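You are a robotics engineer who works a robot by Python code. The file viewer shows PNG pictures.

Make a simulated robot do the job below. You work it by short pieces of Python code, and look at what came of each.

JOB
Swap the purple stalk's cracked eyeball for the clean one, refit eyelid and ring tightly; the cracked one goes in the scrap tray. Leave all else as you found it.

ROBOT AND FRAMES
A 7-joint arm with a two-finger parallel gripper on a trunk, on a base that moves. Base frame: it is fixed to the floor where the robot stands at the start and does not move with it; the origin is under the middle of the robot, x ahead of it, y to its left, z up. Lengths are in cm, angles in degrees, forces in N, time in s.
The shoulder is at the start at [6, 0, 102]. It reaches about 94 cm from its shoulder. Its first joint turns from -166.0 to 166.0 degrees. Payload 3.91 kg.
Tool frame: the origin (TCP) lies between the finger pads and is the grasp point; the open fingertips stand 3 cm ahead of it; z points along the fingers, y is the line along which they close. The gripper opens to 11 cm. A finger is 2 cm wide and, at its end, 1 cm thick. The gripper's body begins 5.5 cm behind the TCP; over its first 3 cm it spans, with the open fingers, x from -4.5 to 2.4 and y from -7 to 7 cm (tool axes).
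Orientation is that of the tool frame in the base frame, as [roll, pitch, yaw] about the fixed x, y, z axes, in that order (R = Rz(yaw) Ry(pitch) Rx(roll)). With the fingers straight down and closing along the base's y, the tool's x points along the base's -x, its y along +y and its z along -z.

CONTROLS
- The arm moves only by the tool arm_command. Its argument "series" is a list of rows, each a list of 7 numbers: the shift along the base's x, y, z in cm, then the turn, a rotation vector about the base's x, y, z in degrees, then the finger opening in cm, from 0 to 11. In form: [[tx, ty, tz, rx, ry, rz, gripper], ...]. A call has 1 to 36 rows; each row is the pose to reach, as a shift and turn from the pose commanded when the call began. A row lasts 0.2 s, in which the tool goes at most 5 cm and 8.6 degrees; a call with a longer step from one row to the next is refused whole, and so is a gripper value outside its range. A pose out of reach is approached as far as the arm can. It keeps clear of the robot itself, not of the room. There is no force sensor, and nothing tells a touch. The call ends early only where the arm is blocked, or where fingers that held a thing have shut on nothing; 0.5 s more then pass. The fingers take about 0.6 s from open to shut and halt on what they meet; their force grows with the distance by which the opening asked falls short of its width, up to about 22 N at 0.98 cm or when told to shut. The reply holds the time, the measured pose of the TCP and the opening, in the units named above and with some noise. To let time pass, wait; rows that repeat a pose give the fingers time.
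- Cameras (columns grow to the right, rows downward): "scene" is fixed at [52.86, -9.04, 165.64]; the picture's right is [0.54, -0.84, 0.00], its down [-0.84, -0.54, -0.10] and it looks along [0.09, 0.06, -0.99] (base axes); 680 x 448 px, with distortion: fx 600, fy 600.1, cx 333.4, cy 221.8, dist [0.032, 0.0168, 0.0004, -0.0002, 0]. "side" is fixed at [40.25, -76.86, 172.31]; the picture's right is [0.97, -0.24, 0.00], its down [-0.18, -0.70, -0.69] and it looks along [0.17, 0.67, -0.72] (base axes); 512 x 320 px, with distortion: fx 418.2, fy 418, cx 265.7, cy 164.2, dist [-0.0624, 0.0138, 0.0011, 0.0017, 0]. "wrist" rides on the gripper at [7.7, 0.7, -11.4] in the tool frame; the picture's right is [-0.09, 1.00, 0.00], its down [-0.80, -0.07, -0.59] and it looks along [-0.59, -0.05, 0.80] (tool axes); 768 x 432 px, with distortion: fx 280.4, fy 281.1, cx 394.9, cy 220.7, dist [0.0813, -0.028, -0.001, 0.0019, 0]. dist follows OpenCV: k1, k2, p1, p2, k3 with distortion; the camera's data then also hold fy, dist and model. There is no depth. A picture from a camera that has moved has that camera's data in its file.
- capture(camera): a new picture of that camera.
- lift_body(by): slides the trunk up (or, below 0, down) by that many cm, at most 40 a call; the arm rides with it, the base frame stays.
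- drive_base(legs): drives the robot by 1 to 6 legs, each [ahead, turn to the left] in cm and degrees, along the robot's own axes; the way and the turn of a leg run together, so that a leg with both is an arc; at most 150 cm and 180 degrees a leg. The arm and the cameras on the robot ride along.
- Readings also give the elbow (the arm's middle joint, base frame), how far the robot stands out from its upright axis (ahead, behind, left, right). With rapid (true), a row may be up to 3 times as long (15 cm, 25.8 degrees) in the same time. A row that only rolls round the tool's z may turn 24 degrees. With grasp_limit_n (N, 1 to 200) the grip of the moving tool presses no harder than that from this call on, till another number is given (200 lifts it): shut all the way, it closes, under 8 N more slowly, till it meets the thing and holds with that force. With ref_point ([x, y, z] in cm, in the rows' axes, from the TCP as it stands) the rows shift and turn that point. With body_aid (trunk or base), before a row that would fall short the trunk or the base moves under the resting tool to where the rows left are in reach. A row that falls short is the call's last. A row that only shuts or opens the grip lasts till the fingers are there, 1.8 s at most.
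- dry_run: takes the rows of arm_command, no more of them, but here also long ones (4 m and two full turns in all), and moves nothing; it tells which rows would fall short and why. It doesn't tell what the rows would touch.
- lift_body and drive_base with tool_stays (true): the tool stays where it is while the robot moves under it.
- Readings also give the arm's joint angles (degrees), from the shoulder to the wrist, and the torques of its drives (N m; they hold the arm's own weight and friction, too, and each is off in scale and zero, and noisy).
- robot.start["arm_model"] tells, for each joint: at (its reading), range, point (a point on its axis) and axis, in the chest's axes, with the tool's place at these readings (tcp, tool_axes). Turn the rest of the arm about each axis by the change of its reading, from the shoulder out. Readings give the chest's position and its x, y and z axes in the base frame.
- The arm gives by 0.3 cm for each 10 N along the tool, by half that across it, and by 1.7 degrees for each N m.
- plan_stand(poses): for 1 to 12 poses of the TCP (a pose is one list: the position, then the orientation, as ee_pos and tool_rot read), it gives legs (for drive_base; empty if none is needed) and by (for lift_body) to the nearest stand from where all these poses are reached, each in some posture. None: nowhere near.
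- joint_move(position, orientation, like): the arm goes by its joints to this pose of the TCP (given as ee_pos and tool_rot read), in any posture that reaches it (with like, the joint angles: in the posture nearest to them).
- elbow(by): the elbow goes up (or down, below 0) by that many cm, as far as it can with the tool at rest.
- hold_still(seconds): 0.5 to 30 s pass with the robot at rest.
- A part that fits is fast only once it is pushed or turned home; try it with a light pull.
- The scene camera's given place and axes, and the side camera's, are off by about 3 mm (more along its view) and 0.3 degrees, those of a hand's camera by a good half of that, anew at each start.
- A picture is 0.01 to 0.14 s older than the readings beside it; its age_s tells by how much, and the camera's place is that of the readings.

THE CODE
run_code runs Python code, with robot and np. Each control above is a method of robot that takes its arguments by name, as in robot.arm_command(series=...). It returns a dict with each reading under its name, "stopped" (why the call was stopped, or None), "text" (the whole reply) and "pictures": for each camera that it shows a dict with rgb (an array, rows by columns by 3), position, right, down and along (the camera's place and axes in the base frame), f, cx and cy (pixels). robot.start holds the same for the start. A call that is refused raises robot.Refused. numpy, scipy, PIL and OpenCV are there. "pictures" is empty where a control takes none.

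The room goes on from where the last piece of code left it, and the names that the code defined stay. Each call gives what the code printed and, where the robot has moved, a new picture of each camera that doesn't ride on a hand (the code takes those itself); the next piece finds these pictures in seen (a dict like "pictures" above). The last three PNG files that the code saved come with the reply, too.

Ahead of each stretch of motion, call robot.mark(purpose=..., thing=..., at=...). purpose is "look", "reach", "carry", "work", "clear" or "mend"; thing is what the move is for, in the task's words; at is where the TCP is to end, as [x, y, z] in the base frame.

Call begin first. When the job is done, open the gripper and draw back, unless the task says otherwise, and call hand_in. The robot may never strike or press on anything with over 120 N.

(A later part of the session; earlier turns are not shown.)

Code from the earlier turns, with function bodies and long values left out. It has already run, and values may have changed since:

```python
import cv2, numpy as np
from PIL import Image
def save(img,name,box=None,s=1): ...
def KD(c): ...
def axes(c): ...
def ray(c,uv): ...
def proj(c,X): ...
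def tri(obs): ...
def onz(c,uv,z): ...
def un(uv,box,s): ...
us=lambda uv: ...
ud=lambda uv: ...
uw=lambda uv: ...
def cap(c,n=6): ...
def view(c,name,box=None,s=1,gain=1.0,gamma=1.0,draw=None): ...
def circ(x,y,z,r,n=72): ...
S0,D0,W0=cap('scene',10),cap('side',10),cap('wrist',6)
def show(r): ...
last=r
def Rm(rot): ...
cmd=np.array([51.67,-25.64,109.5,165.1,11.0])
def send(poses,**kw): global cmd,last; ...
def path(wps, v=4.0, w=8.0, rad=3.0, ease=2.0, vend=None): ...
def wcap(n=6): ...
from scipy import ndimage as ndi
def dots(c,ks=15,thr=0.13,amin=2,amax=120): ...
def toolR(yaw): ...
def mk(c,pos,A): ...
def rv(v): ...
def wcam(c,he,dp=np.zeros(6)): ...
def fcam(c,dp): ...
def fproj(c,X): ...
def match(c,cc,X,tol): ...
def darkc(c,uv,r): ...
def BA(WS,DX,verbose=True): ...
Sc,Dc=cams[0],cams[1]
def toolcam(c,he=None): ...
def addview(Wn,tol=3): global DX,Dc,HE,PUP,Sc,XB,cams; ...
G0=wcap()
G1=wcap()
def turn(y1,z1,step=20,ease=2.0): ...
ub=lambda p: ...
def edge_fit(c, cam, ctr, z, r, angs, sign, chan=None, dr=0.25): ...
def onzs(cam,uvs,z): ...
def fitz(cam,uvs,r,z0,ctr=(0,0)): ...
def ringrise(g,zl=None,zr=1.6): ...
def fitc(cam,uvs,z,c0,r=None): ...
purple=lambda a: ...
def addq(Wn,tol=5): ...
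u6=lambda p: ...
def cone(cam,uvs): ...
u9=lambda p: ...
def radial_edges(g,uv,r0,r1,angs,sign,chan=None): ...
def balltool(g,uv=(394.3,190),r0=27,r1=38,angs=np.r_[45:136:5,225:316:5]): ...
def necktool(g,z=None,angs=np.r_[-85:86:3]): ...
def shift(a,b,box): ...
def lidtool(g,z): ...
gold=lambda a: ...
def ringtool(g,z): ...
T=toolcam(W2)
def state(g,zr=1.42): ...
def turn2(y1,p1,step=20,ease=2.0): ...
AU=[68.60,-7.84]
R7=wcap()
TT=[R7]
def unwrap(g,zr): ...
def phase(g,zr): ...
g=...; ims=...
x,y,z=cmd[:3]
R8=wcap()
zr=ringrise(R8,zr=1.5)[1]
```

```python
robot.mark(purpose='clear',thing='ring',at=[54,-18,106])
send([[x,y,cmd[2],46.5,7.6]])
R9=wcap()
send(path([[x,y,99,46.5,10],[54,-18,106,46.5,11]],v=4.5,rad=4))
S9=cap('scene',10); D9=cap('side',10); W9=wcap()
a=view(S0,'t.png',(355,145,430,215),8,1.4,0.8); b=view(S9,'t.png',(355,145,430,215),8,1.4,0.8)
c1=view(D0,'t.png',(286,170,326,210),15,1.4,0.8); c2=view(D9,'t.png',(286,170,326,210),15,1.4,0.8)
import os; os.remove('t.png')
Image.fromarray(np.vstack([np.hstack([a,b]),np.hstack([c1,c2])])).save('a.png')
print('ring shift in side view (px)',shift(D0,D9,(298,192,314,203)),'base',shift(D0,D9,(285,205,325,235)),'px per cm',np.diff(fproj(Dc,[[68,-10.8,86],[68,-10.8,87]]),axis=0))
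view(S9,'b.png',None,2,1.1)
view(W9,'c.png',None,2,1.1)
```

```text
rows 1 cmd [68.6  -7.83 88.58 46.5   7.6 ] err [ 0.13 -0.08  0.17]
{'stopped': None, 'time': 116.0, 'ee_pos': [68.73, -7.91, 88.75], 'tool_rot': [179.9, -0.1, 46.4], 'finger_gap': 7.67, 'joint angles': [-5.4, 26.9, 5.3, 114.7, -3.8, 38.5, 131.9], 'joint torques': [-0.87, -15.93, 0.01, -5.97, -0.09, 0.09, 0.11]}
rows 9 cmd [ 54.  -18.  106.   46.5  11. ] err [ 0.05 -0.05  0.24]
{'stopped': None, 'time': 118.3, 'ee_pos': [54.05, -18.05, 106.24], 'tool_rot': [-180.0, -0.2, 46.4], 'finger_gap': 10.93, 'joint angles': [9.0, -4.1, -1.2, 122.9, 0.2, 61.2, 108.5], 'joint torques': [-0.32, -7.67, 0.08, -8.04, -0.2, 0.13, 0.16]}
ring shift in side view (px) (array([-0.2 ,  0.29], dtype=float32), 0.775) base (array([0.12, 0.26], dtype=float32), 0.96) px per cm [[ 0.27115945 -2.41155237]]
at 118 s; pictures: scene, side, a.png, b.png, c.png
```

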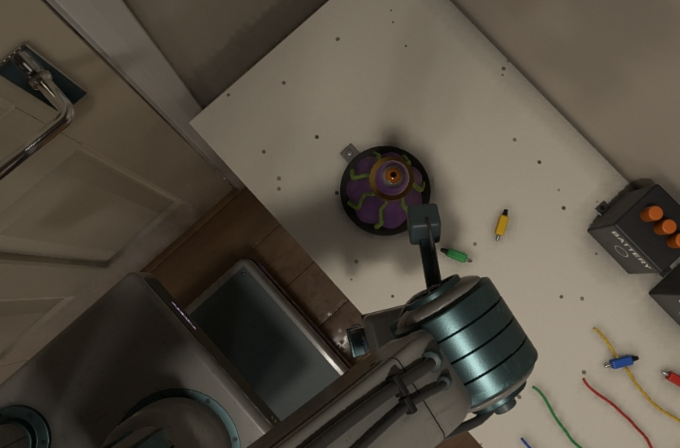

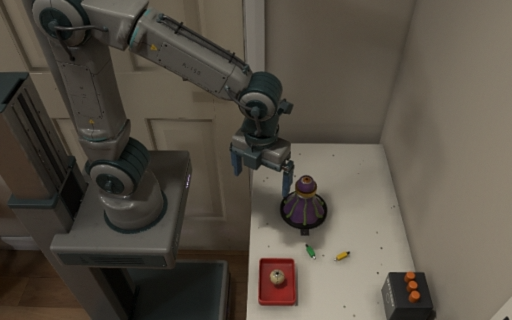

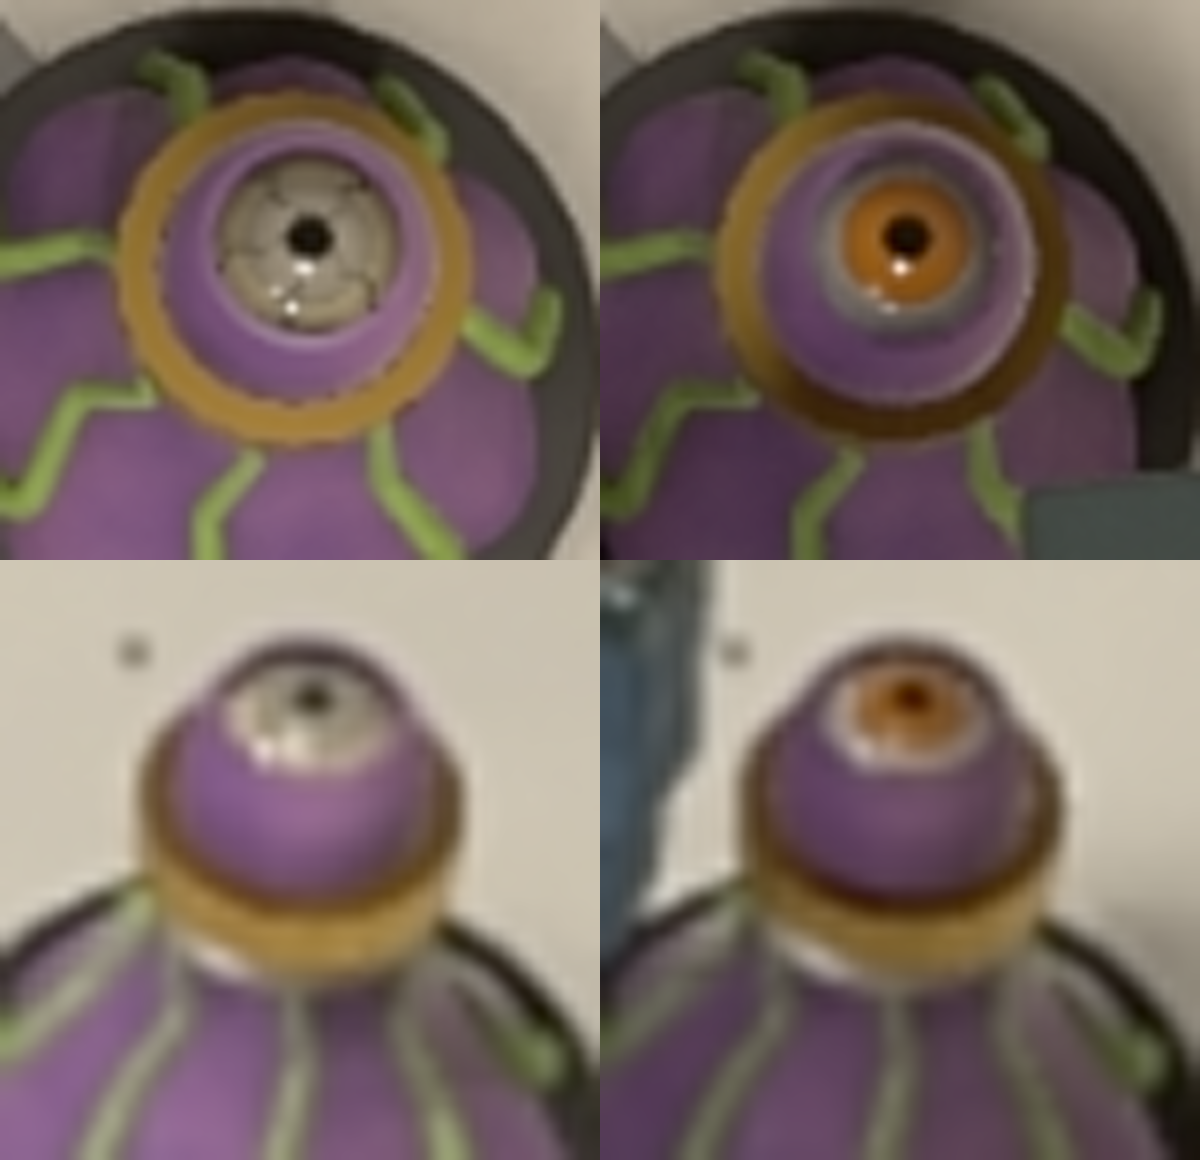

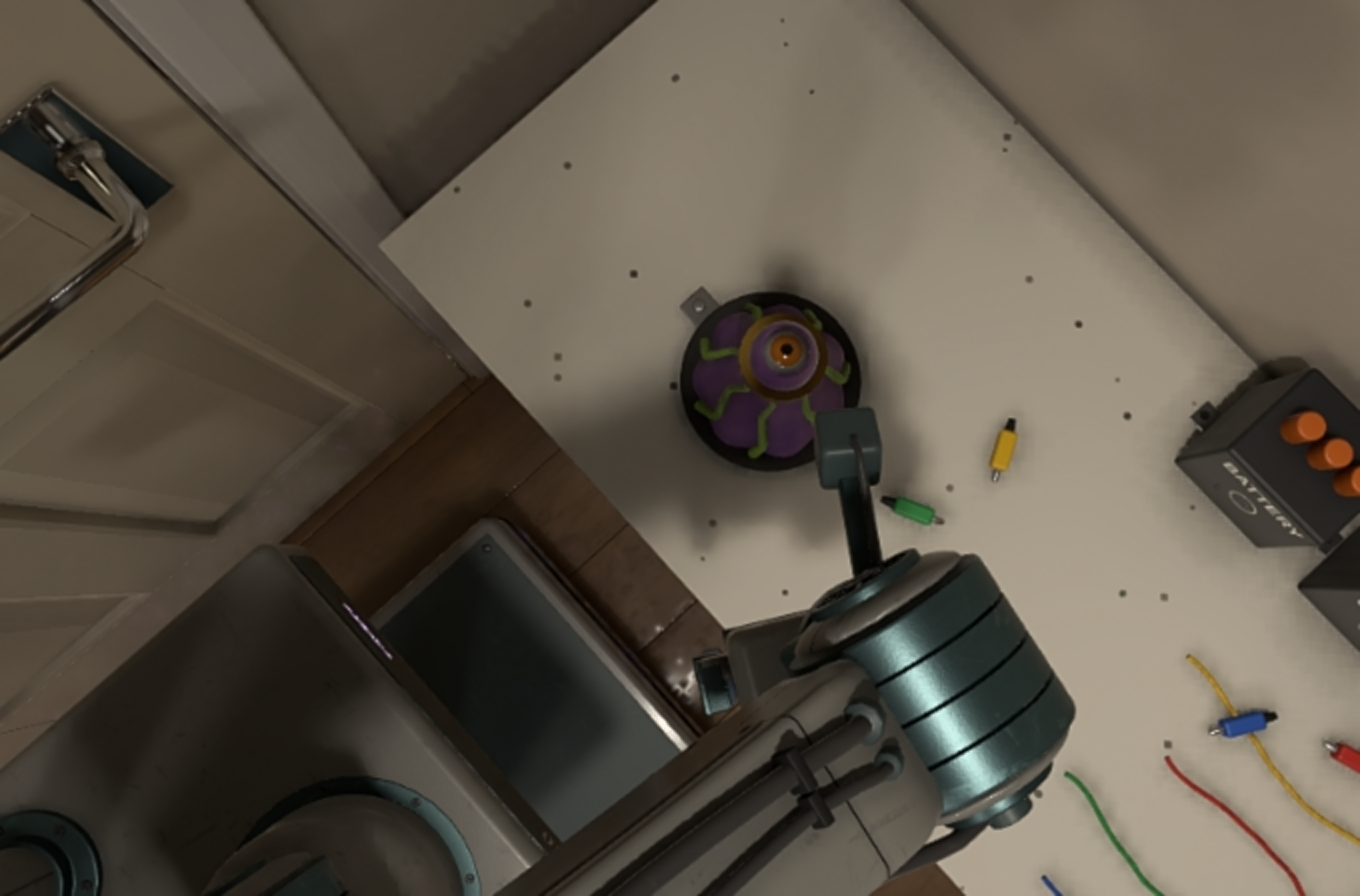

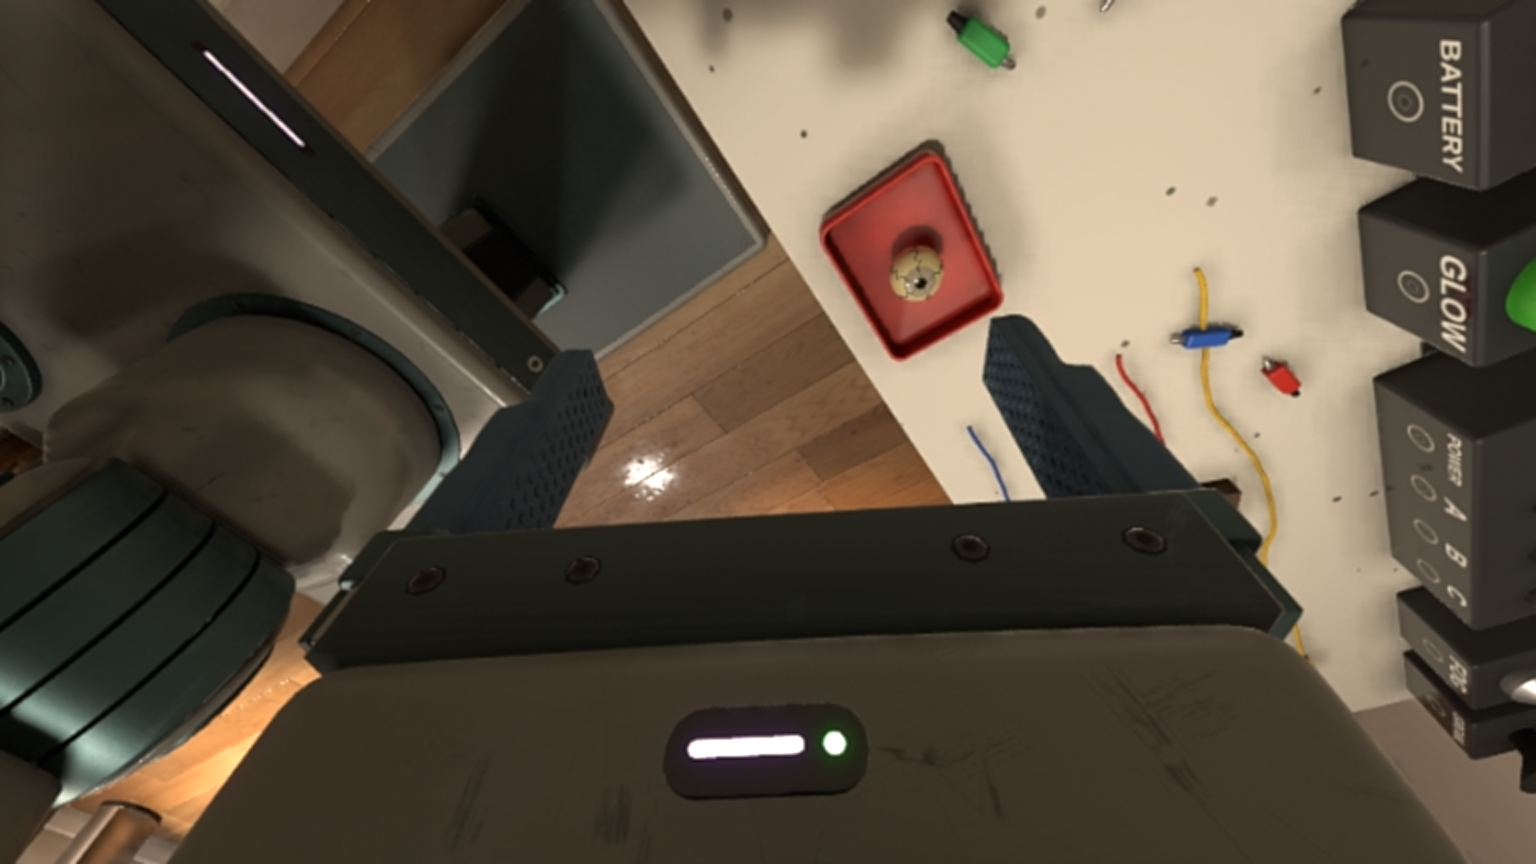

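Request:
hand_in()

```text
Handed in.
```

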